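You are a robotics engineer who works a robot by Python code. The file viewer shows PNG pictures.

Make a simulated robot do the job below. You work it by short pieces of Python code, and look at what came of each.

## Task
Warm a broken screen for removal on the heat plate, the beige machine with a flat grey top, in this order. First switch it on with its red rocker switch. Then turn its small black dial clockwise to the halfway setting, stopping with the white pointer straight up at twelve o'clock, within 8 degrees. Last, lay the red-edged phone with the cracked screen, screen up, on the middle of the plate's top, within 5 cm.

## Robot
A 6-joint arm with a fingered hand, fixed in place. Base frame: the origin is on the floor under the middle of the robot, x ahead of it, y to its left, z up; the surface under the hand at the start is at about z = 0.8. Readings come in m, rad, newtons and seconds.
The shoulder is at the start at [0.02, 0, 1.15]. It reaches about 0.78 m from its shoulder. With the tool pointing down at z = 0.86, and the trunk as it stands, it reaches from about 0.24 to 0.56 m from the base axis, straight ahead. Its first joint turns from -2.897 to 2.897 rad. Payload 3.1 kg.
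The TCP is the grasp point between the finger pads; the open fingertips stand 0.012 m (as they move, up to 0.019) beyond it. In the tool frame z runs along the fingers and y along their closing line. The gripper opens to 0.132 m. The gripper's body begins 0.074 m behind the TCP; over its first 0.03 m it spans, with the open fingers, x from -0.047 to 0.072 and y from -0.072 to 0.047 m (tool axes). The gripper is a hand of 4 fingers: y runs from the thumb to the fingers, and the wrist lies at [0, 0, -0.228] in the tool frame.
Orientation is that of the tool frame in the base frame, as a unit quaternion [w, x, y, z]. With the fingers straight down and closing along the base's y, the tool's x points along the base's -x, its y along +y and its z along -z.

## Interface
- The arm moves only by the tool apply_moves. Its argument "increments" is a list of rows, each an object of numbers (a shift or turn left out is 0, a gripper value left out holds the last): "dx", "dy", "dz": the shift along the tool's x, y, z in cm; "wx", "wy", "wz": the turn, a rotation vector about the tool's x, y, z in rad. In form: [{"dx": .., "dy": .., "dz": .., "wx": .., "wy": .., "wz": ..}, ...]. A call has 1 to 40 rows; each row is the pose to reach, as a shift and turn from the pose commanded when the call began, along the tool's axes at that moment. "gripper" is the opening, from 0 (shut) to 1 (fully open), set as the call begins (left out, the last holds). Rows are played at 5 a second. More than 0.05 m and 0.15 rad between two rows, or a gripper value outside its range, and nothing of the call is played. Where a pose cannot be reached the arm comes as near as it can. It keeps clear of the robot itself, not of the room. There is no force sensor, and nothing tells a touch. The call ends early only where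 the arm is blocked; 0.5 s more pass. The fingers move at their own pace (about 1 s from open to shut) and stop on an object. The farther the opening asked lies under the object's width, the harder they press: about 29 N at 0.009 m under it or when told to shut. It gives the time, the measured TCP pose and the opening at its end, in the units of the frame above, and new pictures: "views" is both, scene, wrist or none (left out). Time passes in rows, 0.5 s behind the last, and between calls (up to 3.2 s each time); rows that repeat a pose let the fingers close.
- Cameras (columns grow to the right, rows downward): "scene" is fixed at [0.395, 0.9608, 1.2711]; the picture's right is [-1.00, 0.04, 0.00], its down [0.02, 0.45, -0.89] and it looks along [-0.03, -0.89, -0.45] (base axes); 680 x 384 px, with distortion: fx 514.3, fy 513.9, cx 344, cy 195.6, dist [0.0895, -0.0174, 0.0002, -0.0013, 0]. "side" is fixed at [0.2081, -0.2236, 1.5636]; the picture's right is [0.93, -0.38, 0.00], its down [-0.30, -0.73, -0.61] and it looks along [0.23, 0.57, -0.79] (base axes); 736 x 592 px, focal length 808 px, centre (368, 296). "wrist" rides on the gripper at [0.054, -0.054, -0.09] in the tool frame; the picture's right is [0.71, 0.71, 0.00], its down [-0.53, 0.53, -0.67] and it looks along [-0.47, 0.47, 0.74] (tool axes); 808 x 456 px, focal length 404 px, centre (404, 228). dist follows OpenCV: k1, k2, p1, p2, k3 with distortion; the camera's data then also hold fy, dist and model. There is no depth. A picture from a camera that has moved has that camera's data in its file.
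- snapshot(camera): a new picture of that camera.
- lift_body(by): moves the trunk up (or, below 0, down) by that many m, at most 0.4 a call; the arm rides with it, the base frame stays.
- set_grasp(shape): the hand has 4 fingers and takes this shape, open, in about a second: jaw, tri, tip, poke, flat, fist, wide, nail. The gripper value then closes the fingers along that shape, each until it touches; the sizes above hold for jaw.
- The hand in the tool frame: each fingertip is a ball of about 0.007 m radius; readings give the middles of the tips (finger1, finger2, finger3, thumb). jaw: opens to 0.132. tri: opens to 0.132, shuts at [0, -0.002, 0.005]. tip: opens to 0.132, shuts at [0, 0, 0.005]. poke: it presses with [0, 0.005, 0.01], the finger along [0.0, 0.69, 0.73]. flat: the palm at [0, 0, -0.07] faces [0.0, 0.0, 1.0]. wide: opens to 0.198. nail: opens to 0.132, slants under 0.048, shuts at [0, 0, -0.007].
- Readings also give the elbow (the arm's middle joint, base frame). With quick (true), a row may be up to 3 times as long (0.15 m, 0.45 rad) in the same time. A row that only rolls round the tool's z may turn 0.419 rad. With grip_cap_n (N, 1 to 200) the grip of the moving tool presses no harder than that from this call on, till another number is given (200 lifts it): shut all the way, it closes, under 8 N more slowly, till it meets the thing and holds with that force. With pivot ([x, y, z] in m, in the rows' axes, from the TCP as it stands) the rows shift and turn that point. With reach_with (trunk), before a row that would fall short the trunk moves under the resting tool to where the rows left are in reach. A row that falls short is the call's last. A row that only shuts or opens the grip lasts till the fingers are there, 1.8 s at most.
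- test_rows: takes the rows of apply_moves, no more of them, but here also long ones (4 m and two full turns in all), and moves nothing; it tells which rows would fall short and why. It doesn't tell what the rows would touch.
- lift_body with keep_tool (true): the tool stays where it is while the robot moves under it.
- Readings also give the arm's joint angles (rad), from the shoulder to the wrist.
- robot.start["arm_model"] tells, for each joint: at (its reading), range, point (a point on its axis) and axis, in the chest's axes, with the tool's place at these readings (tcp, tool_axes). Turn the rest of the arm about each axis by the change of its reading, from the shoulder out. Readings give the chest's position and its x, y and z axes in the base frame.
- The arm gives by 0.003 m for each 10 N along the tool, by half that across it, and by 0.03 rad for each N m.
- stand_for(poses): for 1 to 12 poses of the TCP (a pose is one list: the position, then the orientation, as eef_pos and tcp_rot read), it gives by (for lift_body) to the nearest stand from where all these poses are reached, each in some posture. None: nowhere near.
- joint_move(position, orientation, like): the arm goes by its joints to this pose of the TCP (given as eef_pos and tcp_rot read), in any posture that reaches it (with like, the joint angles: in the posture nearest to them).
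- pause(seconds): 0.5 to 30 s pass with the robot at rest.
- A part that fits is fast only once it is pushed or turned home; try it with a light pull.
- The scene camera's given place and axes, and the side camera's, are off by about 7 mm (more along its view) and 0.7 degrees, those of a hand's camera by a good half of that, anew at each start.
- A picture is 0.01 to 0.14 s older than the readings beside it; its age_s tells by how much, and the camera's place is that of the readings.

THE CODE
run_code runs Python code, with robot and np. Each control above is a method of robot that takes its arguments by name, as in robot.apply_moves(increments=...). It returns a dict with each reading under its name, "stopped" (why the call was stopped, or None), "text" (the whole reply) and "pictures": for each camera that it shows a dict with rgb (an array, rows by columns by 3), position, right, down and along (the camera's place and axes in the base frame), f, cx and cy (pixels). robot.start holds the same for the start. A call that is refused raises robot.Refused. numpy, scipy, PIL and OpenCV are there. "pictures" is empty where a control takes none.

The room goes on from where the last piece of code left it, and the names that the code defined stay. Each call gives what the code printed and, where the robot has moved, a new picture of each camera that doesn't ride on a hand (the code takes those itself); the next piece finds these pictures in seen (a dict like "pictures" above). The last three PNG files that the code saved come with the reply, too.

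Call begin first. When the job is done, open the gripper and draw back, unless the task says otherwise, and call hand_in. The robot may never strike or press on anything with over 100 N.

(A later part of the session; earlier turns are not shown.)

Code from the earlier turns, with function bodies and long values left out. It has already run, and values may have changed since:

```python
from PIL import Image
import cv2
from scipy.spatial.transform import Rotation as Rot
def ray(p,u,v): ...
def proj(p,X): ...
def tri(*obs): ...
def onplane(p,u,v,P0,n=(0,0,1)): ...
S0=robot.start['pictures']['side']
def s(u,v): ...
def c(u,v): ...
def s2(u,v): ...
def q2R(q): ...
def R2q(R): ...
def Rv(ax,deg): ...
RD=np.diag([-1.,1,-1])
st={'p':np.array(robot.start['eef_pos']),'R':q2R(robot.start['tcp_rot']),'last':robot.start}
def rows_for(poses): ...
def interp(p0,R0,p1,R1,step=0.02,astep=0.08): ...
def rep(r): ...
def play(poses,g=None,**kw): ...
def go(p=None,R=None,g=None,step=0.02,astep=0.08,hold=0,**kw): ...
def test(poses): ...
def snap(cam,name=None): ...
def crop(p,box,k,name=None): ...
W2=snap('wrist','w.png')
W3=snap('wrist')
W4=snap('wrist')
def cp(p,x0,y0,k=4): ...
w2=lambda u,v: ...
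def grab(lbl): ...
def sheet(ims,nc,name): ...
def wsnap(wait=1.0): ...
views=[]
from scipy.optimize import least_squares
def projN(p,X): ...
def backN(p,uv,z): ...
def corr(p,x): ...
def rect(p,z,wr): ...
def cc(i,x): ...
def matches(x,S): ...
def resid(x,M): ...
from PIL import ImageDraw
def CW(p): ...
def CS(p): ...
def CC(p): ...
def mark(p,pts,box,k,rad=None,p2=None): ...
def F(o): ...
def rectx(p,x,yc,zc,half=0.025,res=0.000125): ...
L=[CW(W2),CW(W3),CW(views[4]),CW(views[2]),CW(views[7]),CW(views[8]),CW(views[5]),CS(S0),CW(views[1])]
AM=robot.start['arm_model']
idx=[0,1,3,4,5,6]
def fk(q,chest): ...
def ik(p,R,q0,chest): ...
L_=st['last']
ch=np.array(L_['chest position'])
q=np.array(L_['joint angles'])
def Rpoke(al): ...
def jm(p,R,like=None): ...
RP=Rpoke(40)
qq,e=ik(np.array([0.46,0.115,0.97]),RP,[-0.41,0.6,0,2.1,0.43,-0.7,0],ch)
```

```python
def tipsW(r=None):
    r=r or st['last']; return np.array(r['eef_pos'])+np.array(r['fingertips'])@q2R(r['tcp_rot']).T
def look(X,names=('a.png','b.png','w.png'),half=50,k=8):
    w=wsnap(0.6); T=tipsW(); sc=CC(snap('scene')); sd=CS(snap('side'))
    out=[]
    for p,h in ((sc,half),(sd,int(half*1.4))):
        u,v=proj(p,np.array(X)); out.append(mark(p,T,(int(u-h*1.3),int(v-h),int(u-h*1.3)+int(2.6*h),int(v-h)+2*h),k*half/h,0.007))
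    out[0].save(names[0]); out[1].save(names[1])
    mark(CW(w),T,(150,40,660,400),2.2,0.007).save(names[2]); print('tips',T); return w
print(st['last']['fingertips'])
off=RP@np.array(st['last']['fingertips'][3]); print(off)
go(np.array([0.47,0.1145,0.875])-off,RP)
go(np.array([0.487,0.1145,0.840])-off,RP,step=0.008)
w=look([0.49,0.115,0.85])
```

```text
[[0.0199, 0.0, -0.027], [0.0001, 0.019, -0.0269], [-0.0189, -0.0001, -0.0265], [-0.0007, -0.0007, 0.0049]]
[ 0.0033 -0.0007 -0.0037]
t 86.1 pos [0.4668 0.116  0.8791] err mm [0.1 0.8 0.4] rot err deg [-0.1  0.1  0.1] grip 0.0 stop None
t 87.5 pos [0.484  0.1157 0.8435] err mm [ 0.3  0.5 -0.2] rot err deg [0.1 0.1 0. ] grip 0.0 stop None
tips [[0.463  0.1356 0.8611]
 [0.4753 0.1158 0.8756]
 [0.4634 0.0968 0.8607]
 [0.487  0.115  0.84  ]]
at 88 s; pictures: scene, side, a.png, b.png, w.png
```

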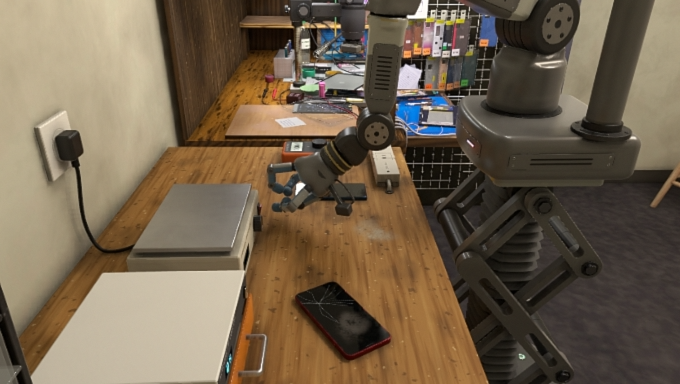

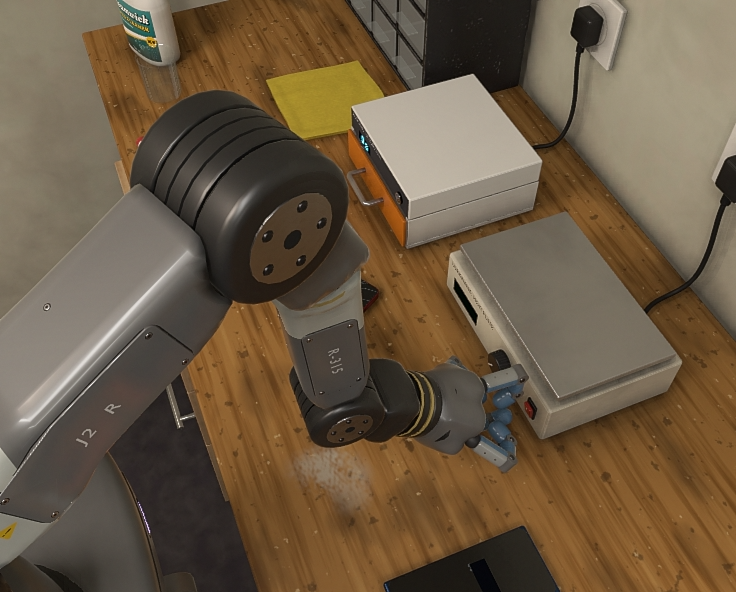

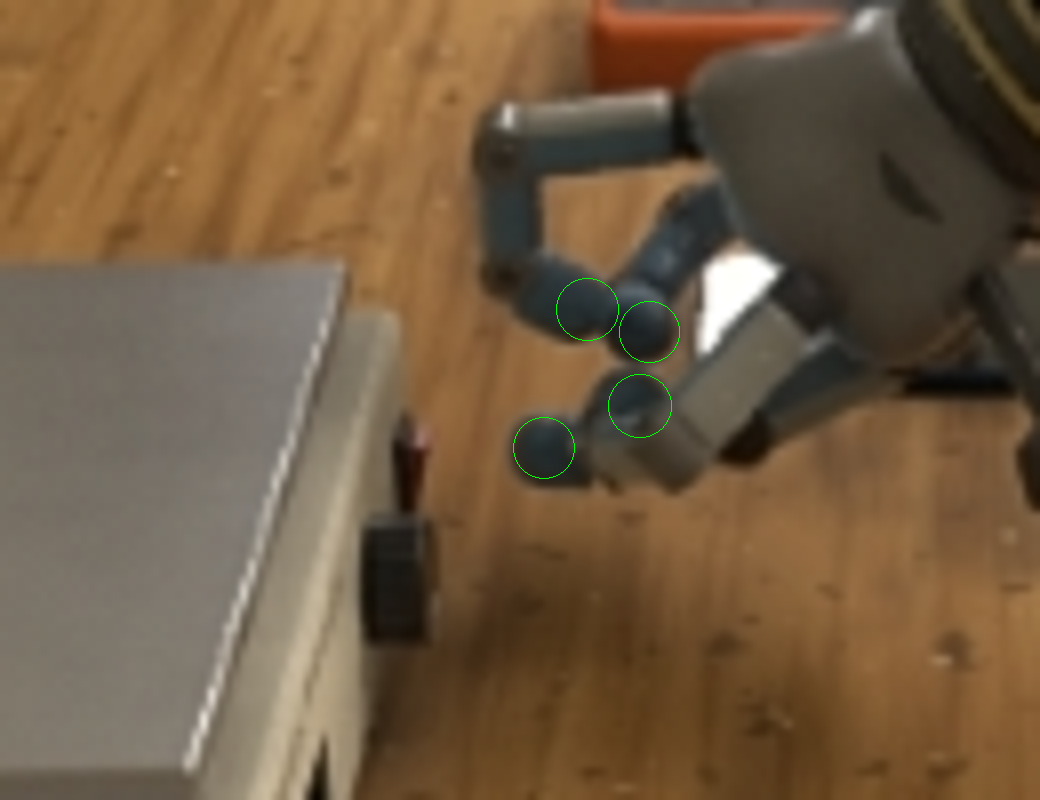

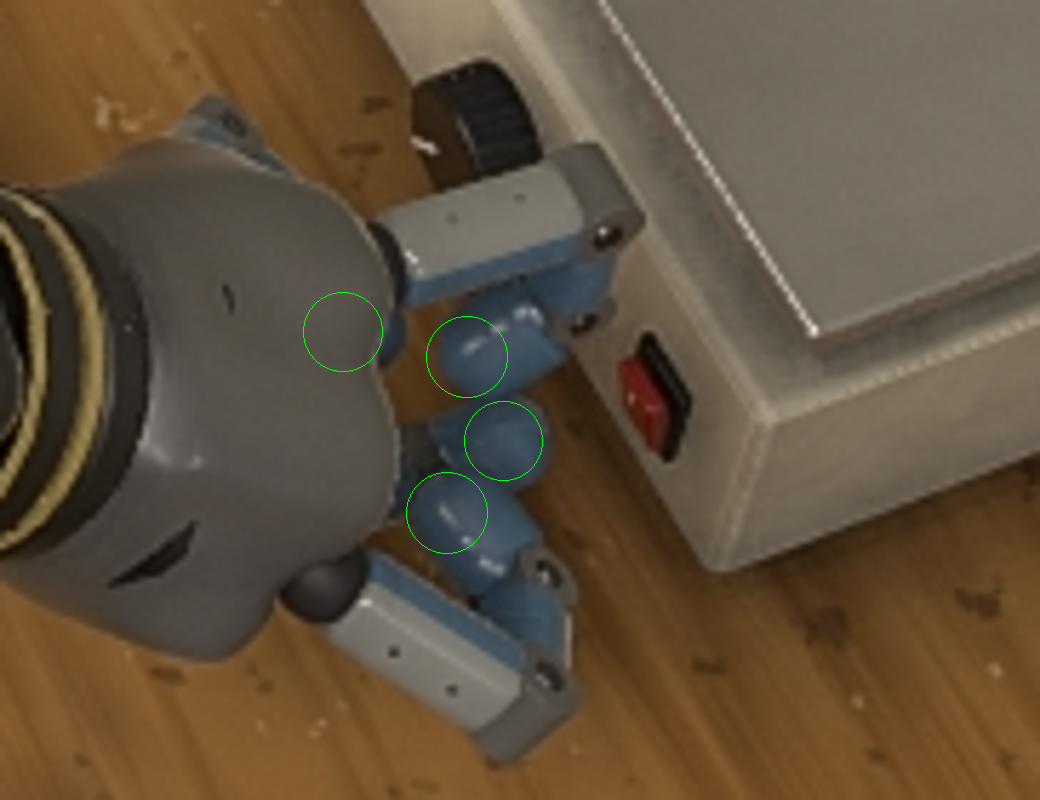

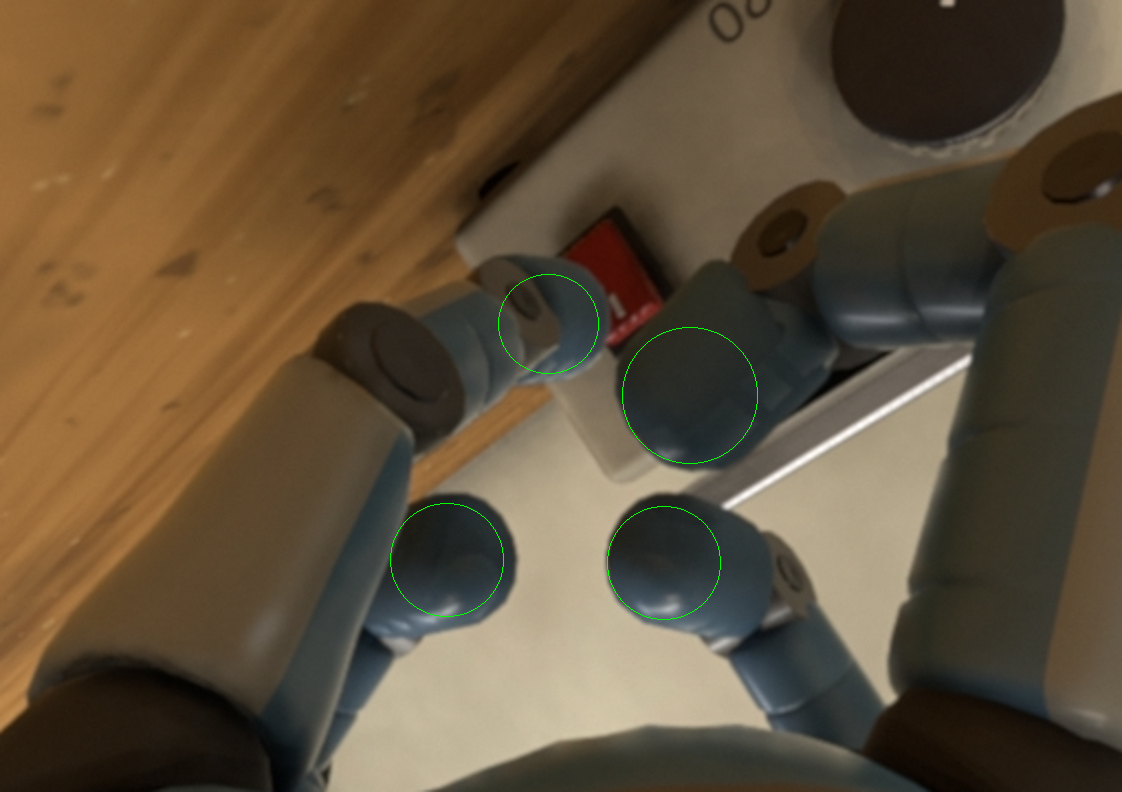

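```python
go(np.array([0.502,0.1142,0.840])-off,RP,step=0.004)
for x in (0.505,0.508):
    go(np.array([x,0.1142,0.840])-off,RP,step=0.001,hold=1); print(st['last']['fingertips'][3],tipsW()[3])
w=look([0.49,0.115,0.85])
```

```text
t 89.3 pos [0.4997 0.1139 0.8434] err mm [ 1.  -1.  -0.3] rot err deg [-0.1  0.1  0.1] grip 0.0 stop None
t 90.3 pos [0.5002 0.1148 0.8432] err mm [-1.5 -0.1 -0.5] rot err deg [-0.1  0.1  0.1] grip 0.0 stop None
[-0.0007, -0.0007, 0.0049] [0.5035 0.1141 0.8395]
t 91.4 pos [0.5041 0.1141 0.8431] err mm [-0.6 -0.8 -0.6] rot err deg [-0.1  0.1  0.1] grip 0.0 stop None
[-0.0007, -0.0007, 0.0049] [0.5074 0.1134 0.8394]
tips [[0.4832 0.134  0.8605]
 [0.4956 0.1142 0.875 ]
 [0.4836 0.0952 0.8601]
 [0.5072 0.1134 0.8394]]
at 92 s; pictures: scene, side, a.png, b.png, w.png
```

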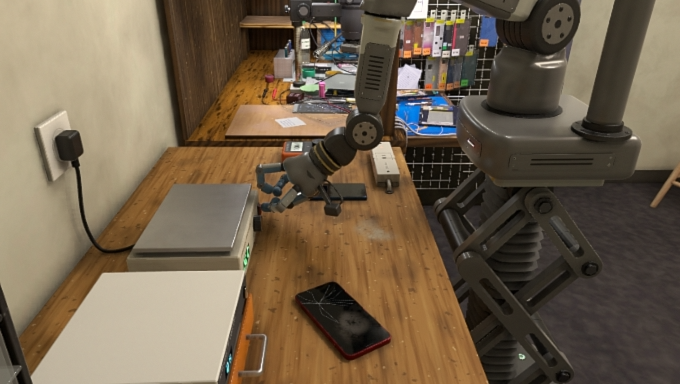

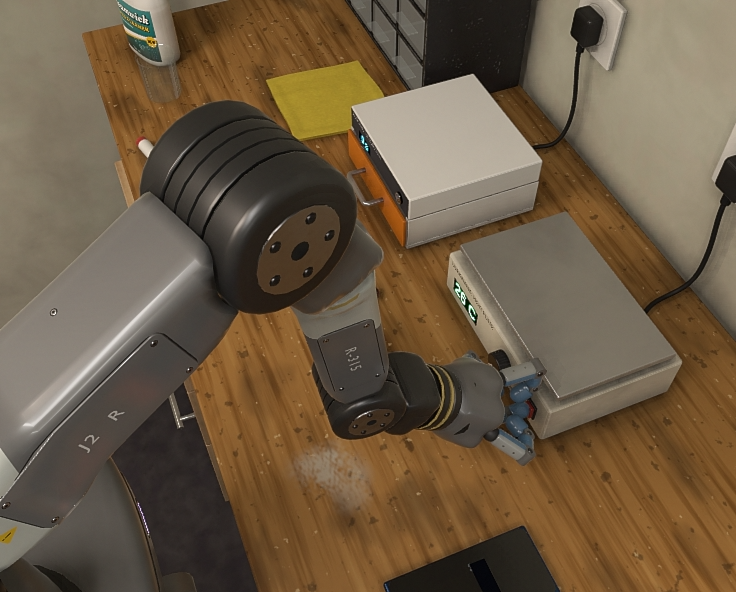

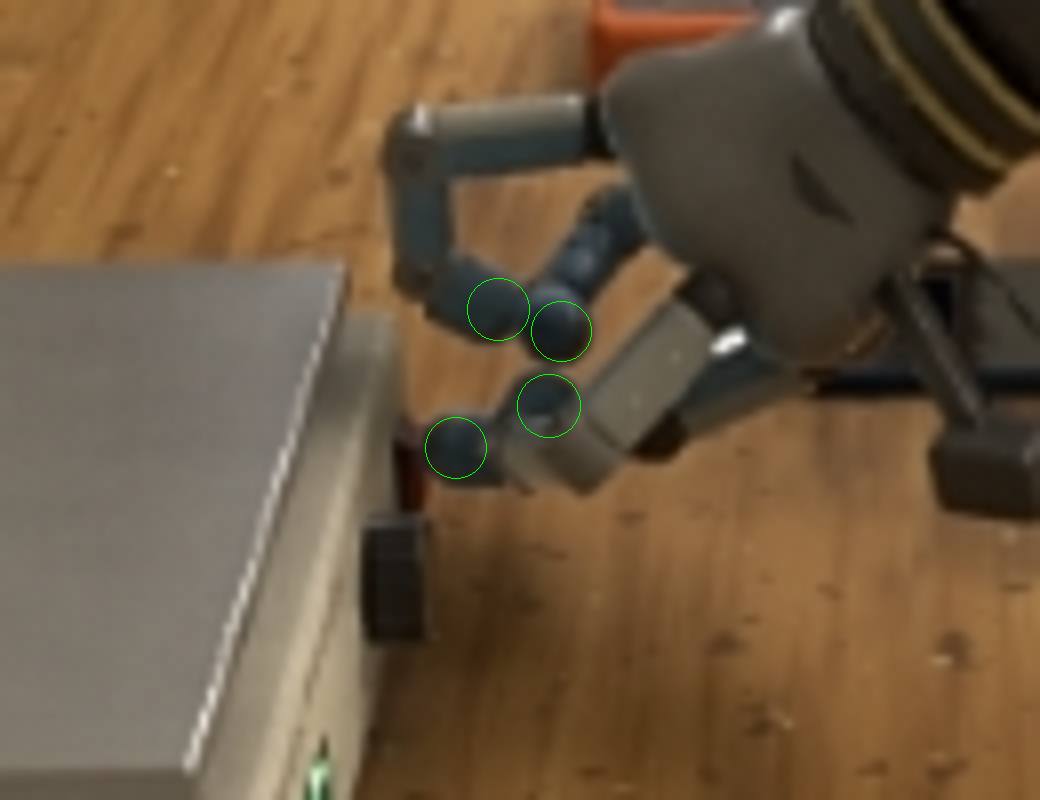

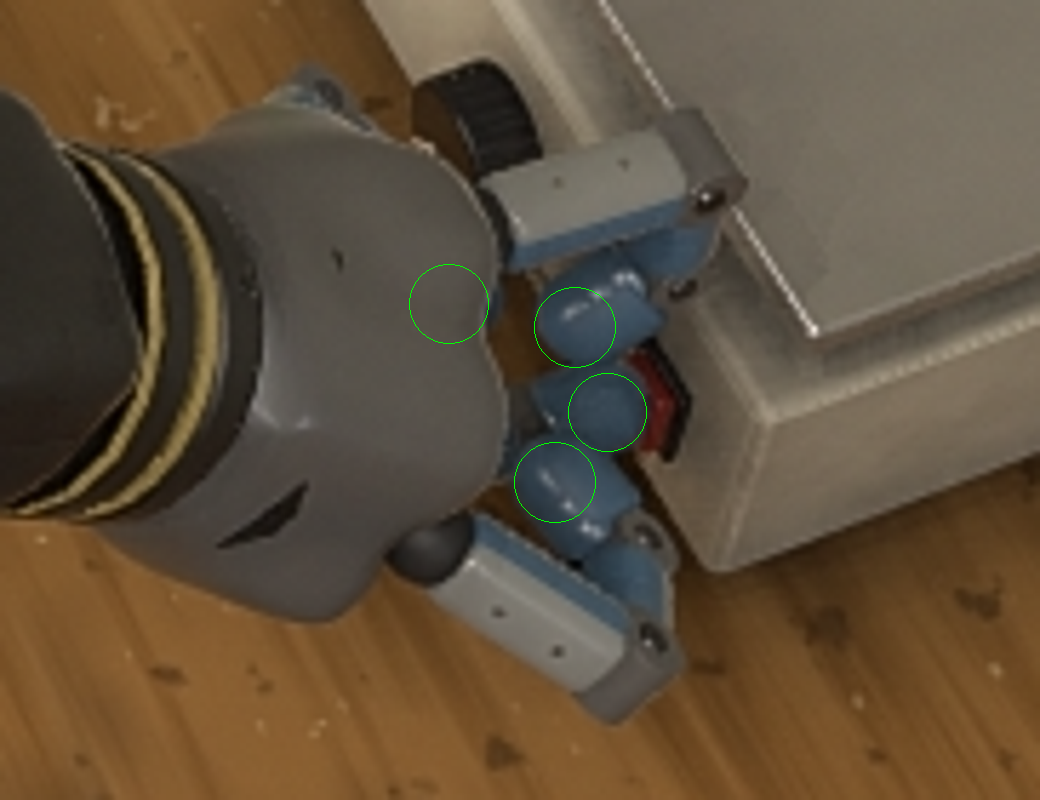

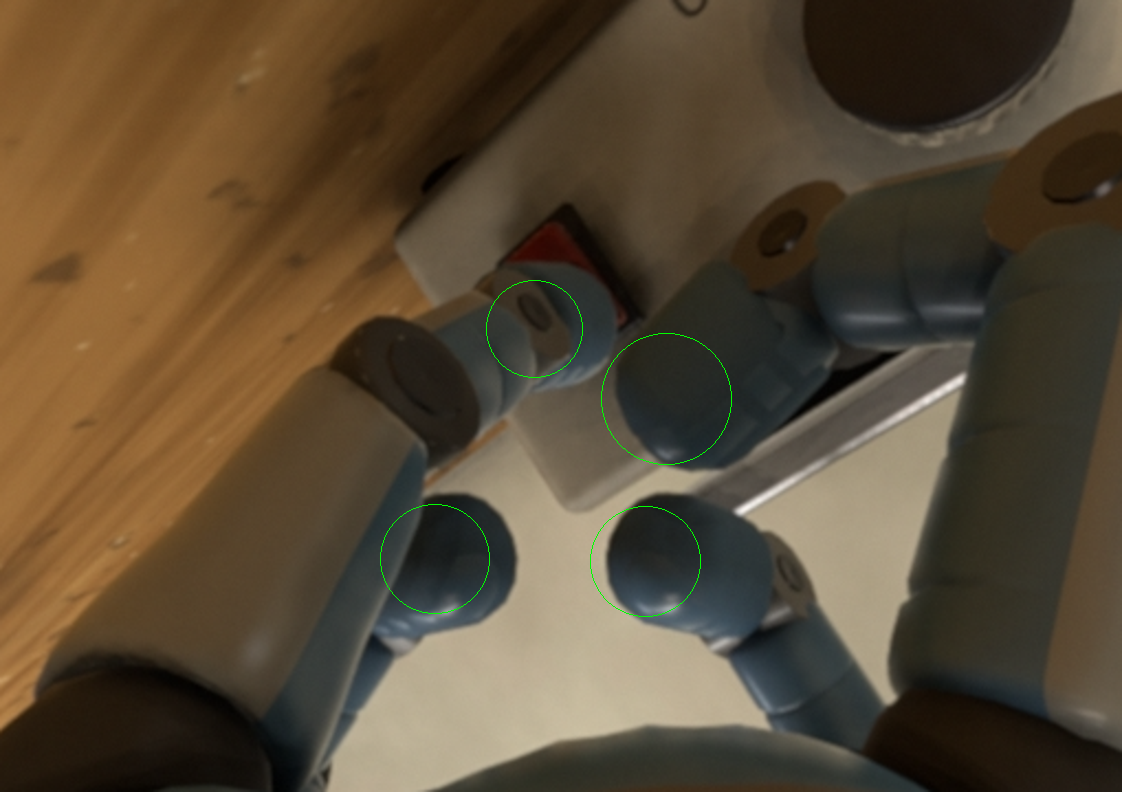

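```python
go(np.array([0.47,0.1142,0.842])-off,RP,step=0.008)
go([0.45,0.13,0.88],RP)
w=wsnap(); Image.fromarray(w['rgb']).save('w.png')
sd=snap('side'); crop(sd,(430,250,600,450),5,'a.png')
```

```text
t 93.6 pos [0.4669 0.1158 0.8455] err mm [ 0.2  0.9 -0.2] rot err deg [0.  0.1 0.2] grip 0.0 stop None
t 94.7 pos [0.4503 0.1301 0.8806] err mm [0.3 0.1 0.6] rot err deg [-0.   0.   0.3] grip 0.0 stop None
at 96 s; pictures: scene, side, w.png, a.png
```

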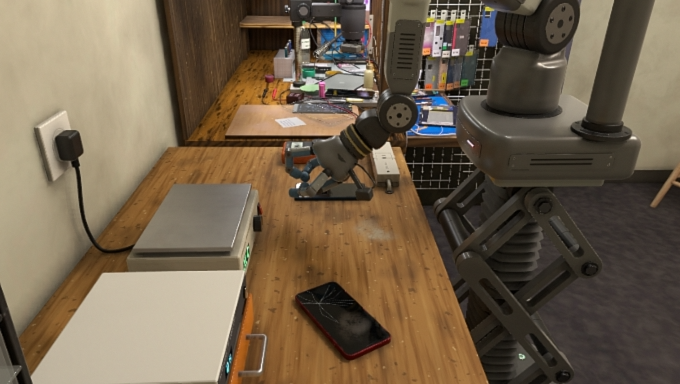

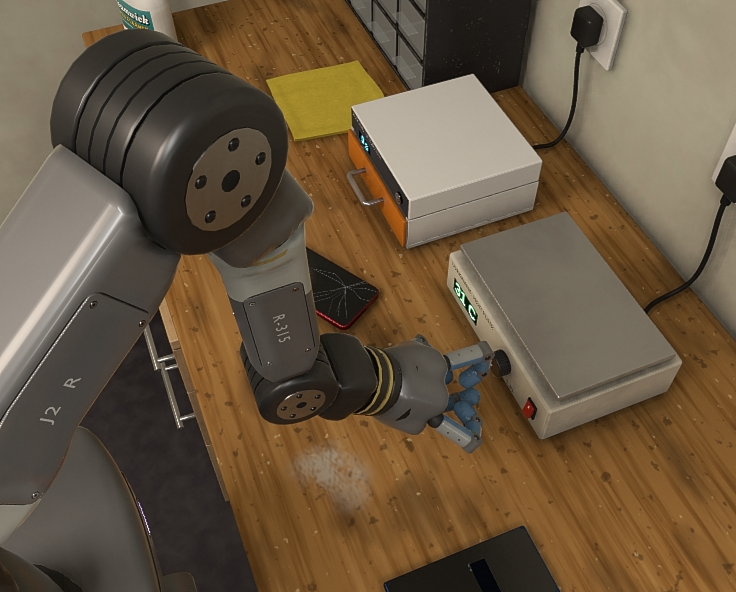

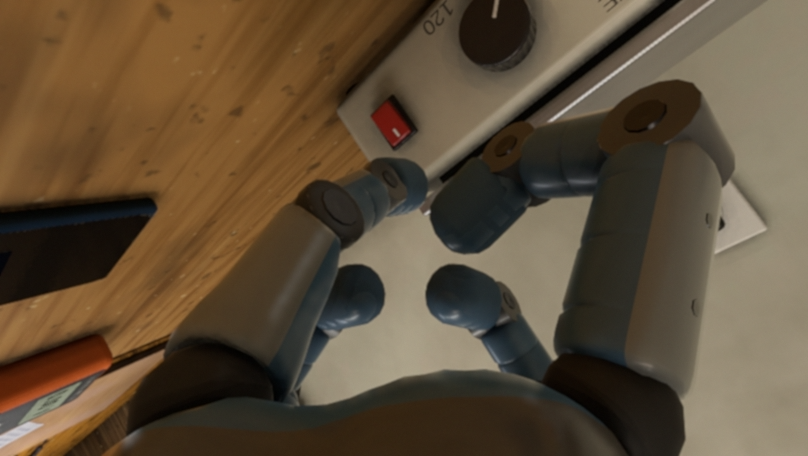

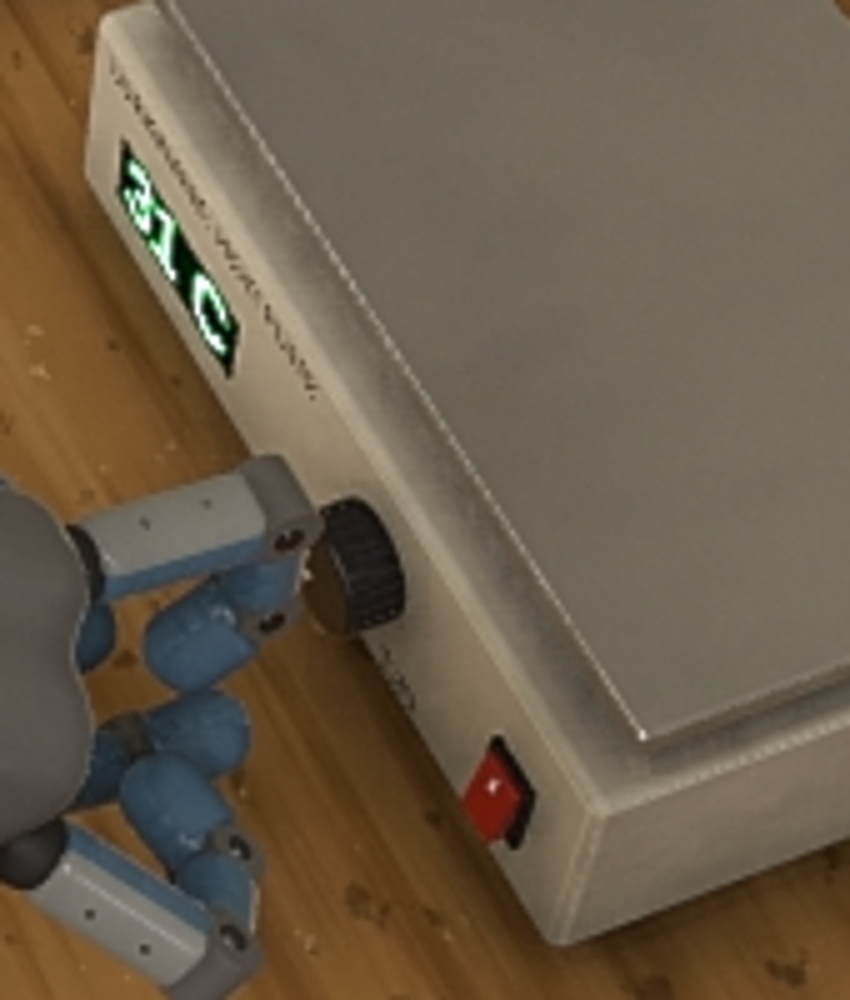

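```python
RC=Rpoke(48); DC=np.array([0.5065,0.175,0.838])
offc=RC@np.array([-0.0003,-0.0005,0.0047])
def arc(th,rho,x=0.5100): 
    t=np.radians(th); return np.array([x,DC[1]-rho*np.sin(t),DC[2]+rho*np.cos(t)])-offc
def pointer(p,x=0.5062,name=None):
    im=rectx(p,x,DC[1],DC[2],half=0.02,res=0.0001)
    n=400;a=(np.arange(n)-n/2+.5)*0.0001
    Y,Z=np.meshgrid(DC[1]-a,DC[2]-a); uv=projN(p,np.stack([np.full_like(Y,x),Y,Z],-1)).astype(np.float32)
    g=cv2.remap(p['rgb'],uv[...,0],uv[...,1],cv2.INTER_CUBIC).astype(np.float32).min(2)
    th=cv2.morphologyEx(cv2.GaussianBlur(g,(0,0),2),cv2.MORPH_TOPHAT,cv2.getStructuringElement(cv2.MORPH_ELLIPSE,(45,45)))
    rr=np.hypot(Y-DC[1],Z-DC[2]); th[rr>0.0135]=0
    m=(th>th.max()*0.5).astype(np.uint8); k,lab=cv2.connectedComponents(m); l=lab.ravel()[th.argmax()]
    v,u=np.nonzero(lab==l); P=np.stack([u-n/2,n/2-v],1); c_=P.mean(0); e=np.linalg.svd(P-c_,full_matrices=False)[2][0]
    if e@c_<0: e=-e
    ang=np.degrees(np.arctan2(e[0],e[1])); ang2=np.degrees(np.arctan2(c_[0],c_[1]))
    if name: im.resize((600,600)).save(name)
    print('pointer axis %.1f  centroid dir %.1f'%(ang,ang2)); return ang,im
go(arc(-30,0.032,0.47)+[0,0,0.0],RC)
go(arc(-30,0.028),RC,step=0.006)
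print(st['last']['joint angles'])
w=look([0.50,0.175,0.85]); pointer(CW(w));
```

```text
t 97.0 pos [0.4681 0.1911 0.8702] err mm [ 0.9 -0.2  0.7] rot err deg [-0.   0.1  0.1] grip 0.0 stop None
t 98.6 pos [0.5075 0.191  0.8668] err mm [0.3 1.7 0.7] rot err deg [-0.   0.1  0.1] grip 0.0 stop None
[-0.515, 0.988, 0.0, 1.754, 0.929, -0.424, -0.485]
tips [[0.4891 0.2109 0.887 ]
 [0.5034 0.1911 0.8996]
 [0.4894 0.1721 0.8866]
 [0.51   0.1903 0.8628]]
pointer axis -134.4  centroid dir -144.1
at 99 s; pictures: scene, side, a.png, b.png, w.png
```

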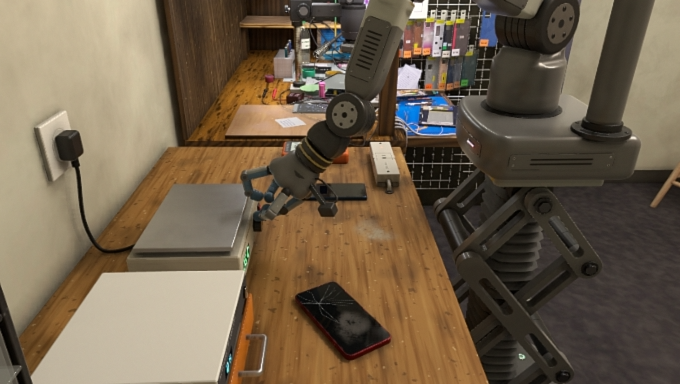

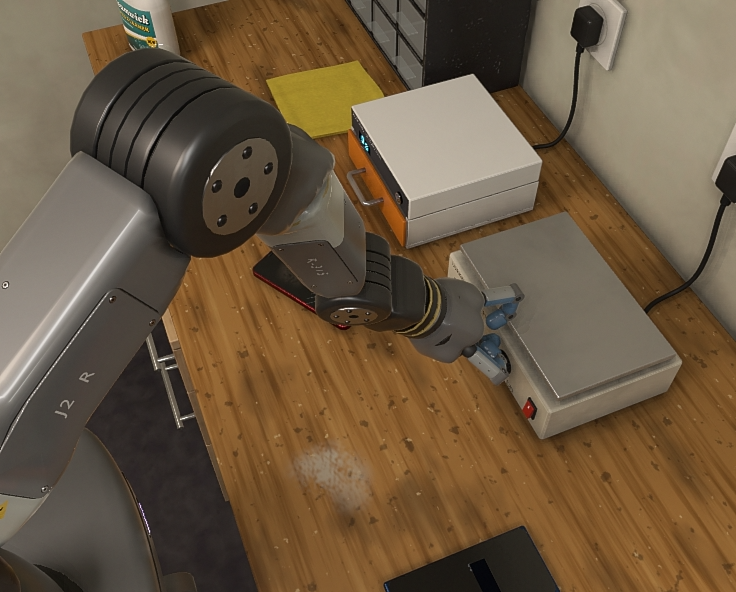

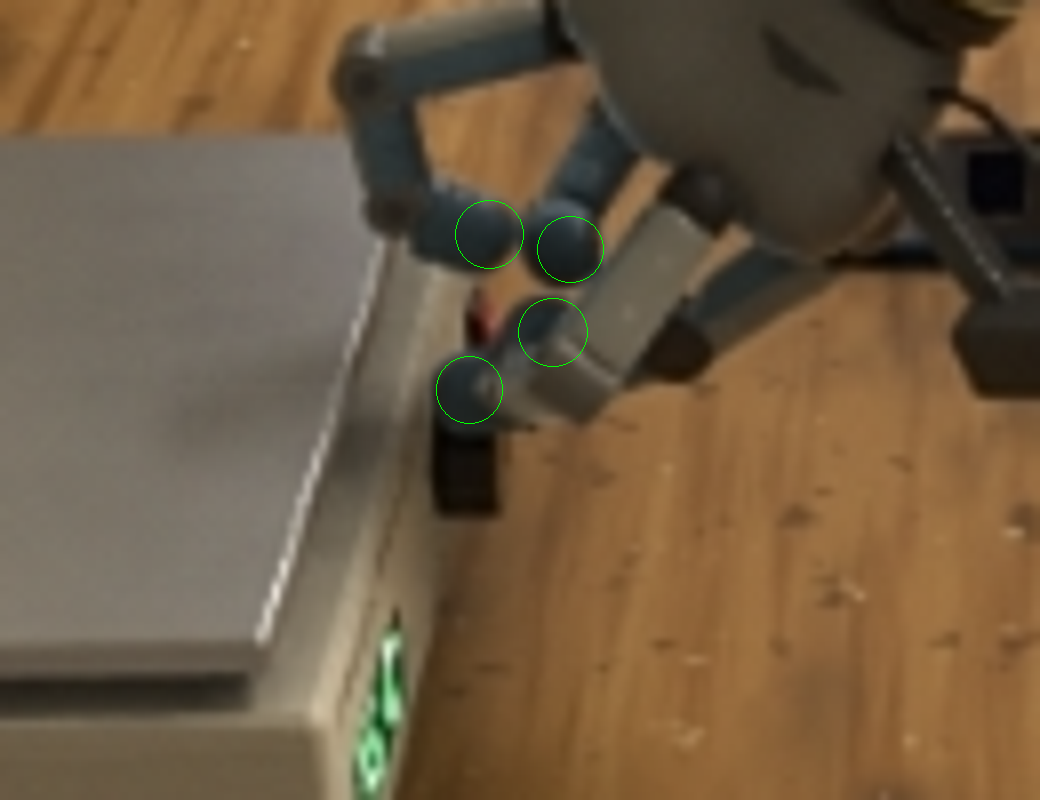

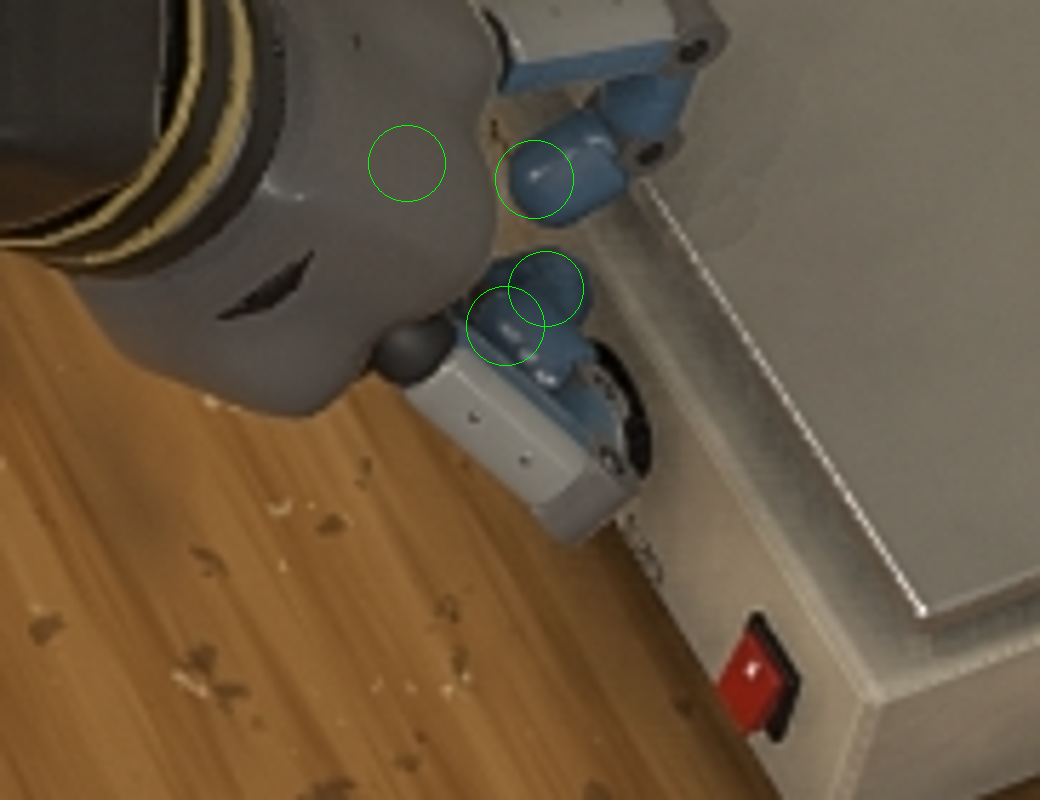

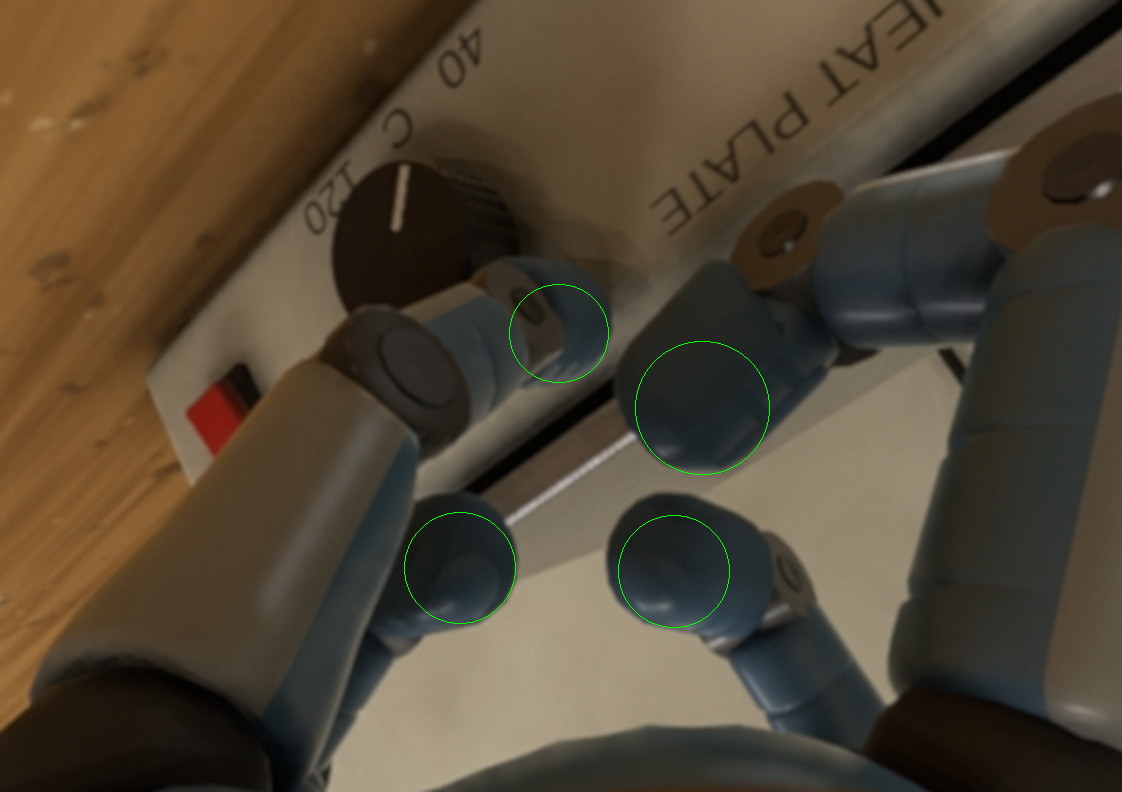

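```python
def sweep(t0,t1,rho,d=2.5):
    n=max(1,int(np.ceil(abs(t1-t0)/d)))
    return play([(arc(t,rho),RC) for t in np.linspace(t0,t1,n+1)[1:]])
go(arc(-30,0.0205),RC,step=0.0015,hold=1); print(st['last']['fingertips'][3])
w=wsnap(0.5); a0,i0=pointer(CW(w))
sweep(-30,-5,0.0205); print(st['last']['fingertips'][3])
w=look([0.50,0.175,0.85],names=('a.png','x.png','w.png')); a1,i1=pointer(CW(w)); sheet([i0,i1],2,'b.png')
```

```text
t 100.8 pos [0.5089 0.1851 0.86  ] err mm [ 1.7 -0.5  0.4] rot err deg [-0.1 -0.  -0. ] grip 0.0 stop None
[0.0002, 0.0006, 0.0045]
pointer axis -132.9  centroid dir -136.2
t 103.7 pos [0.5073 0.1773 0.8623] err mm [0.1 0.2 0.1] rot err deg [-0.1 -0.  -0. ] grip 0.0 stop None
[0.0004, 0.0005, 0.0049]
tips [[0.4891 0.1972 0.8822]
 [0.5033 0.1774 0.8949]
 [0.4894 0.1584 0.8818]
 [0.5109 0.1777 0.8589]]
pointer axis -129.0  centroid dir -131.1
at 104 s; pictures: scene, side, x.png, w.png, b.png
```

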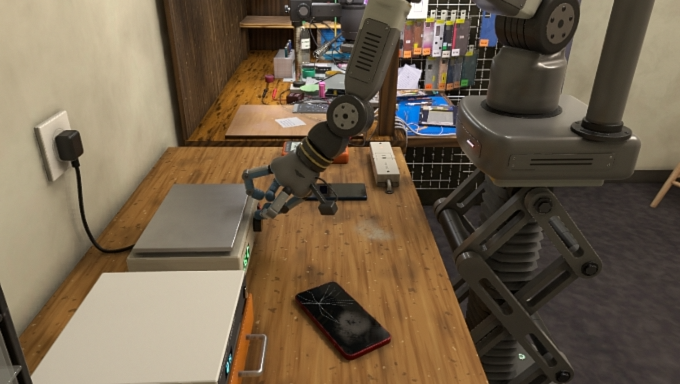

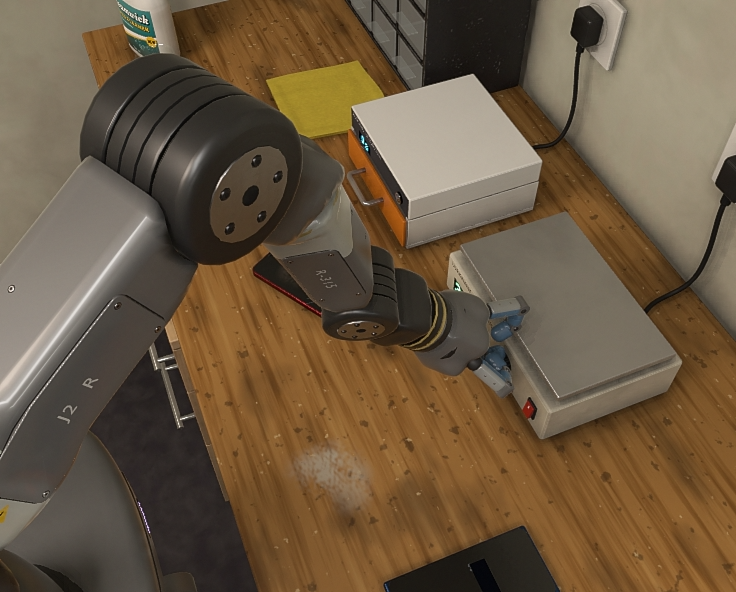

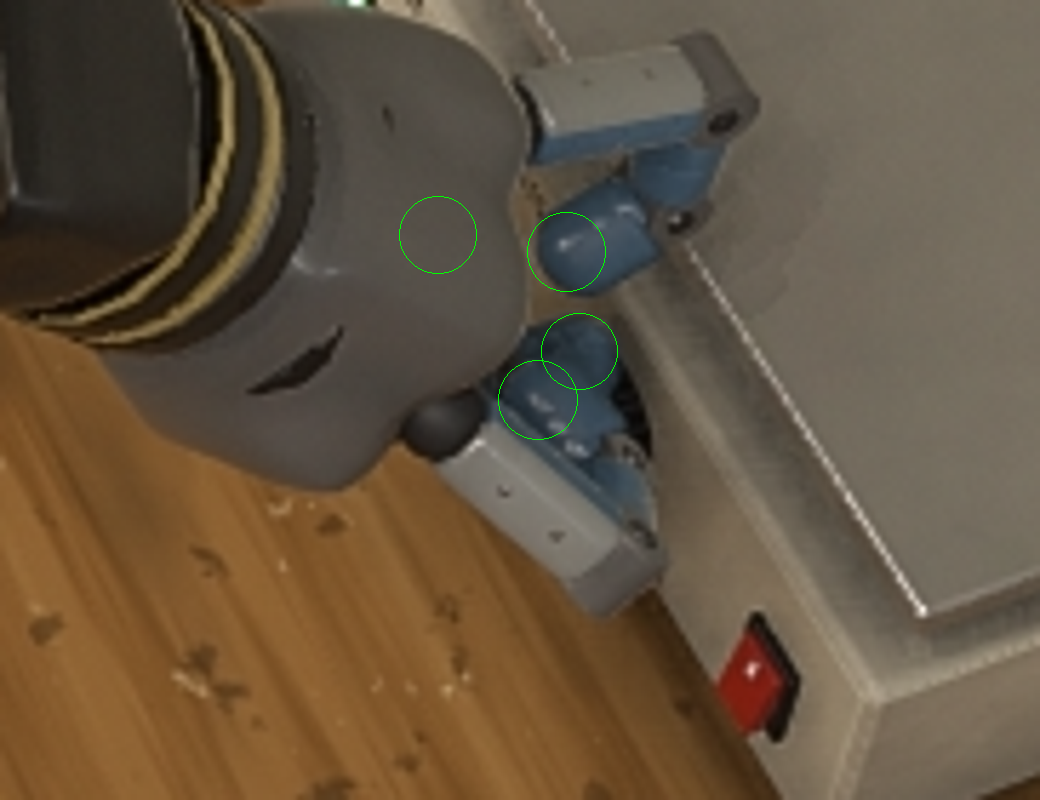

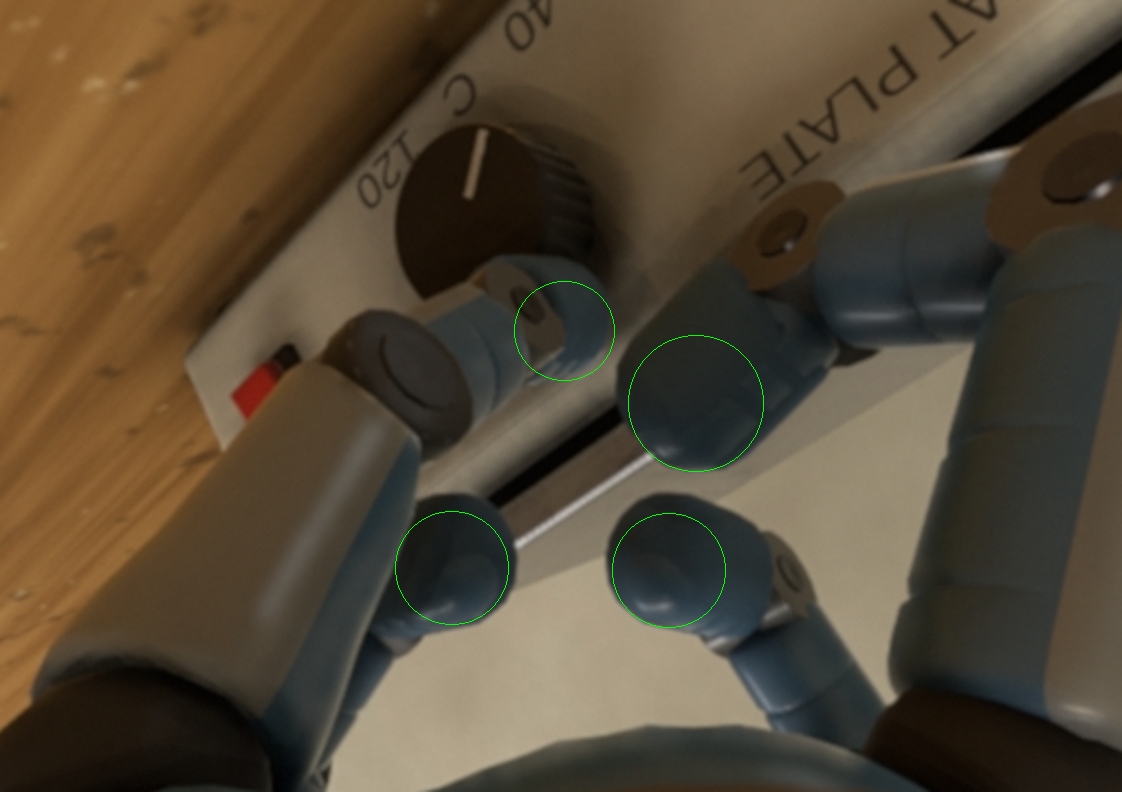

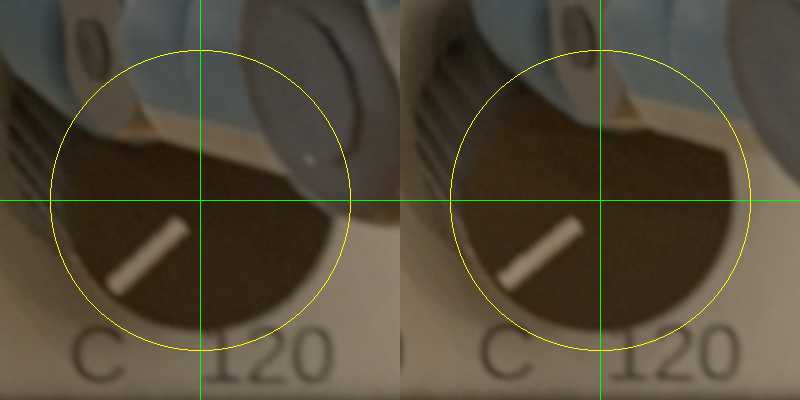

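```python
go(arc(-5,0.019),RC,step=0.001,hold=1); print(st['last']['fingertips'][3])
w=wsnap(0.5); a0,i0=pointer(CW(w))
sweep(-5,25,0.019); print(st['last']['fingertips'][3])
w=look([0.50,0.175,0.85],names=('x.png','a.png','w.png')); a1,i1=pointer(CW(w)); sheet([i0,i1],2,'b.png')
```

```text
t 105.4 pos [0.506  0.1766 0.8604] err mm [-1.2 -0.4 -0.4] rot err deg [-0.1 -0.  -0. ] grip 0.0 stop None
[-0.0002, 0.0015, 0.0047]
pointer axis -129.1  centroid dir -136.4
t 108.7 pos [0.5077 0.1674 0.8614] err mm [0.5 0.1 2.4] rot err deg [-0.1  0.1 -0.1] grip 0.0 stop None
[0.0003, 0.0002, 0.0049]
tips [[0.4898 0.1874 0.8814]
 [0.504  0.1676 0.8941]
 [0.49   0.1486 0.8811]
 [0.5112 0.1677 0.8579]]
pointer axis -96.4  centroid dir -99.7
at 109 s; pictures: scene, side, a.png, w.png, b.png
```

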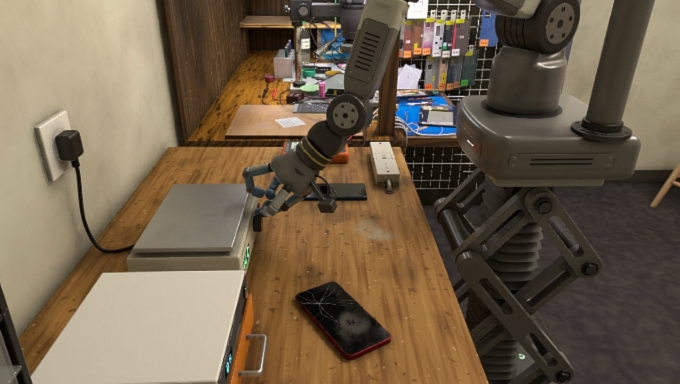

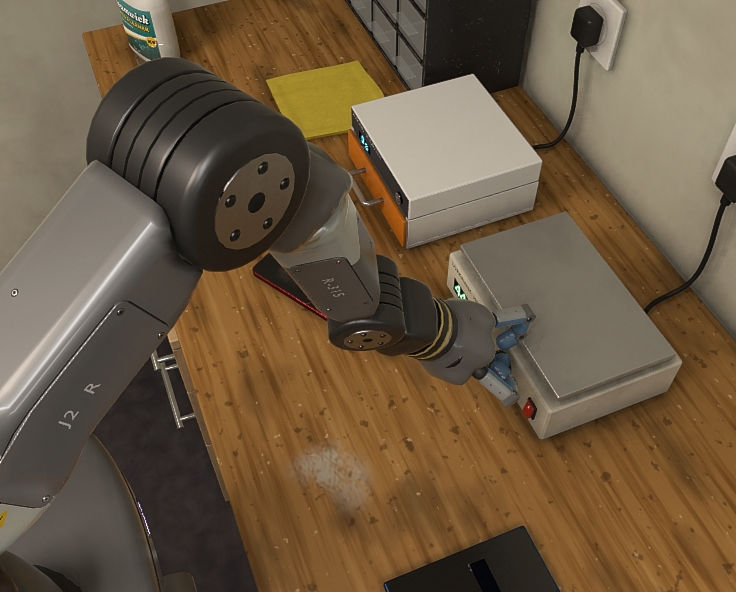

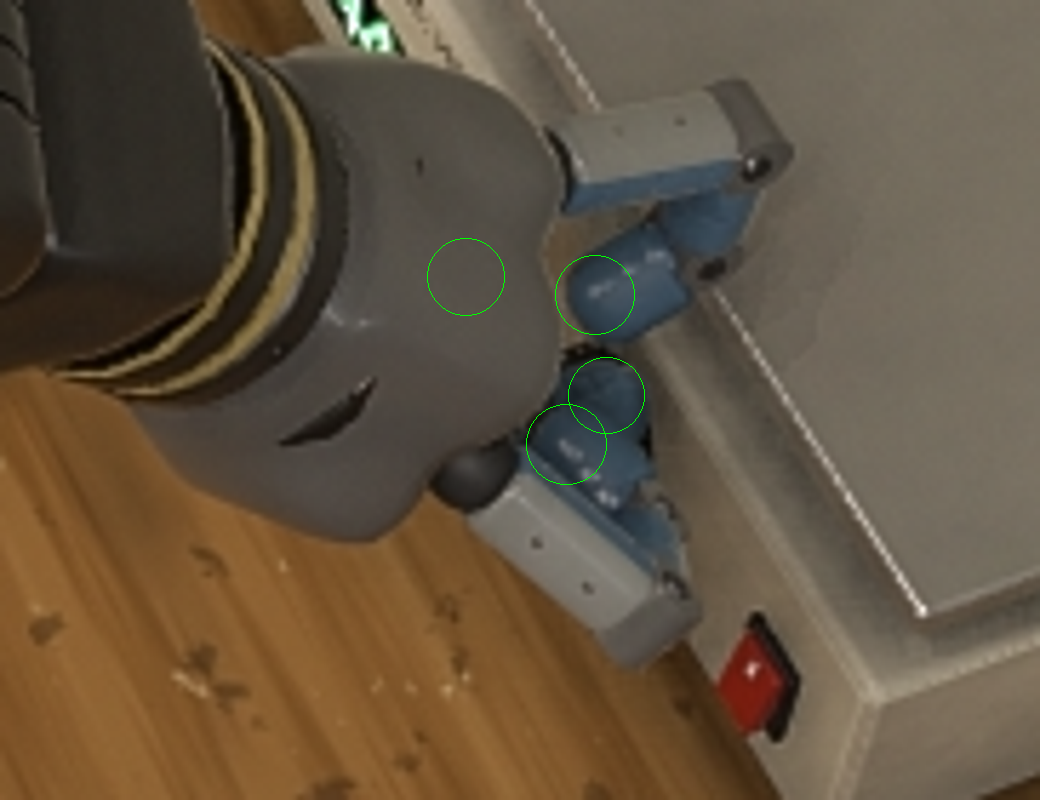

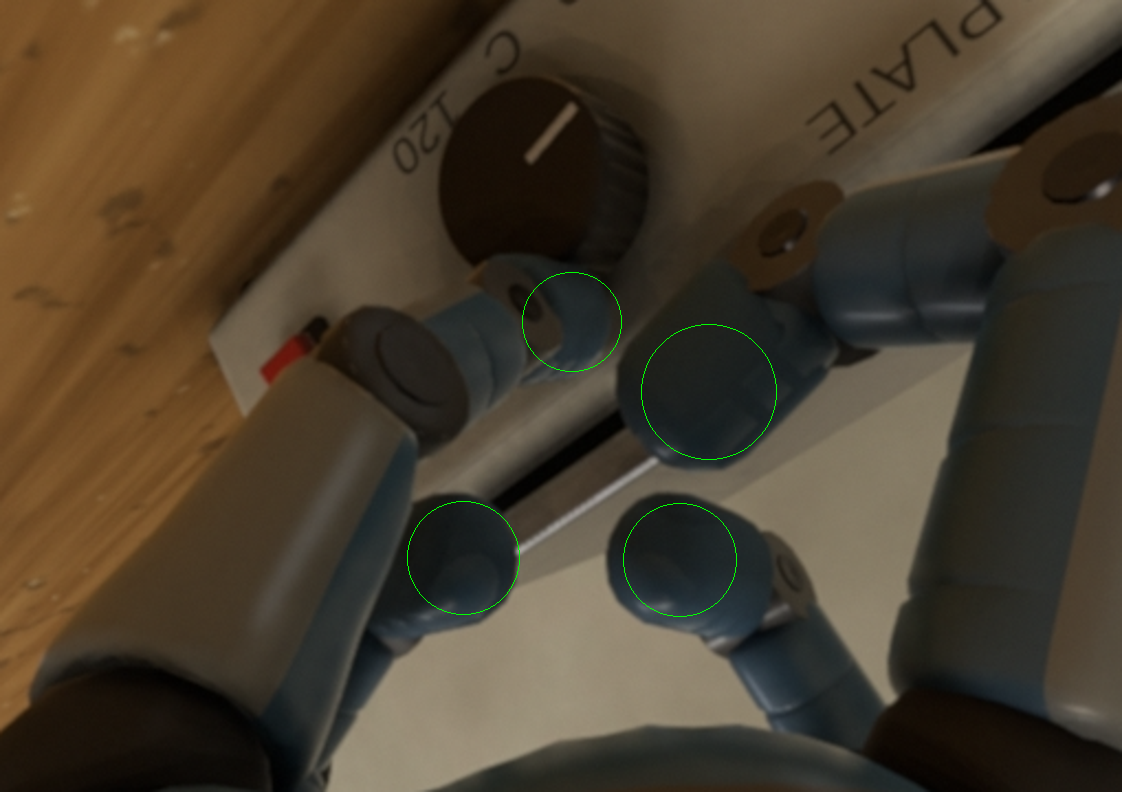

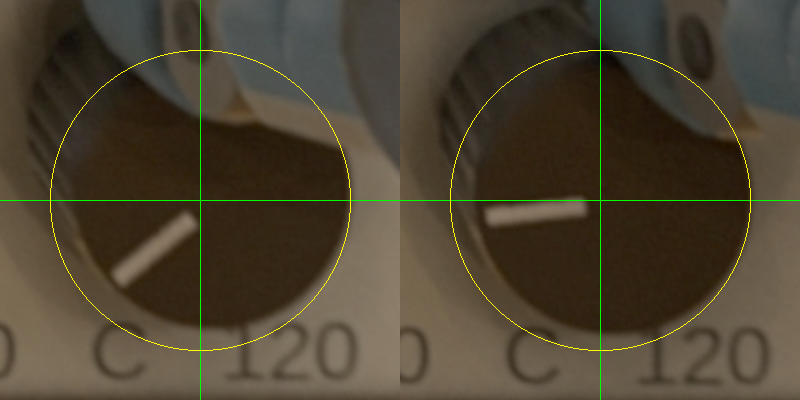

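```python
go(arc(25,0.027),RC,step=0.002)
sweep(25,-28,0.027,d=10)
go(arc(-28,0.0187),RC,step=0.0015,hold=1)
w=wsnap(0.5); a0,i0=pointer(CW(w))
sweep(-28,25,0.0187); print(st['last']['fingertips'][3])
go(arc(25,0.028),RC,step=0.002)
w=look([0.50,0.175,0.85],names=('x.png','a.png','w.png')); a1,i1=pointer(CW(w)); sheet([i0,i1],2,'b.png')
```

```text
t 110.6 pos [0.5089 0.1633 0.8665] err mm [ 1.7 -0.6  0.2] rot err deg [-0.1  0.2  0. ] grip 0.0 stop None
t 112.3 pos [0.5072 0.1879 0.8668] err mm [-0.  -0.1  1.1] rot err deg [-0.2  0.1  0. ] grip 0.0 stop None
t 114.2 pos [0.5068 0.1839 0.8593] err mm [-0.4 -0.2  1. ] rot err deg [-0.2  0.1  0. ] grip 0.0 stop None
pointer axis -93.1  centroid dir -98.8
t 119.4 pos [0.5074 0.1669 0.8602] err mm [ 0.2 -0.5  1.4] rot err deg [-0.  -0.  -0.2] grip 0.0 stop None
[-0.0002, 0.0002, 0.0048]
t 120.9 pos [0.5073 0.163  0.8674] err mm [ 0.1 -0.5  0.2] rot err deg [-0.1  0.2  0. ] grip 0.0 stop None
tips [[0.4893 0.183  0.8874]
 [0.5035 0.1633 0.9   ]
 [0.4896 0.1442 0.887 ]
 [0.5107 0.1629 0.8639]]
pointer axis -37.5  centroid dir -32.1
at 122 s; pictures: scene, side, a.png, w.png, b.png
```

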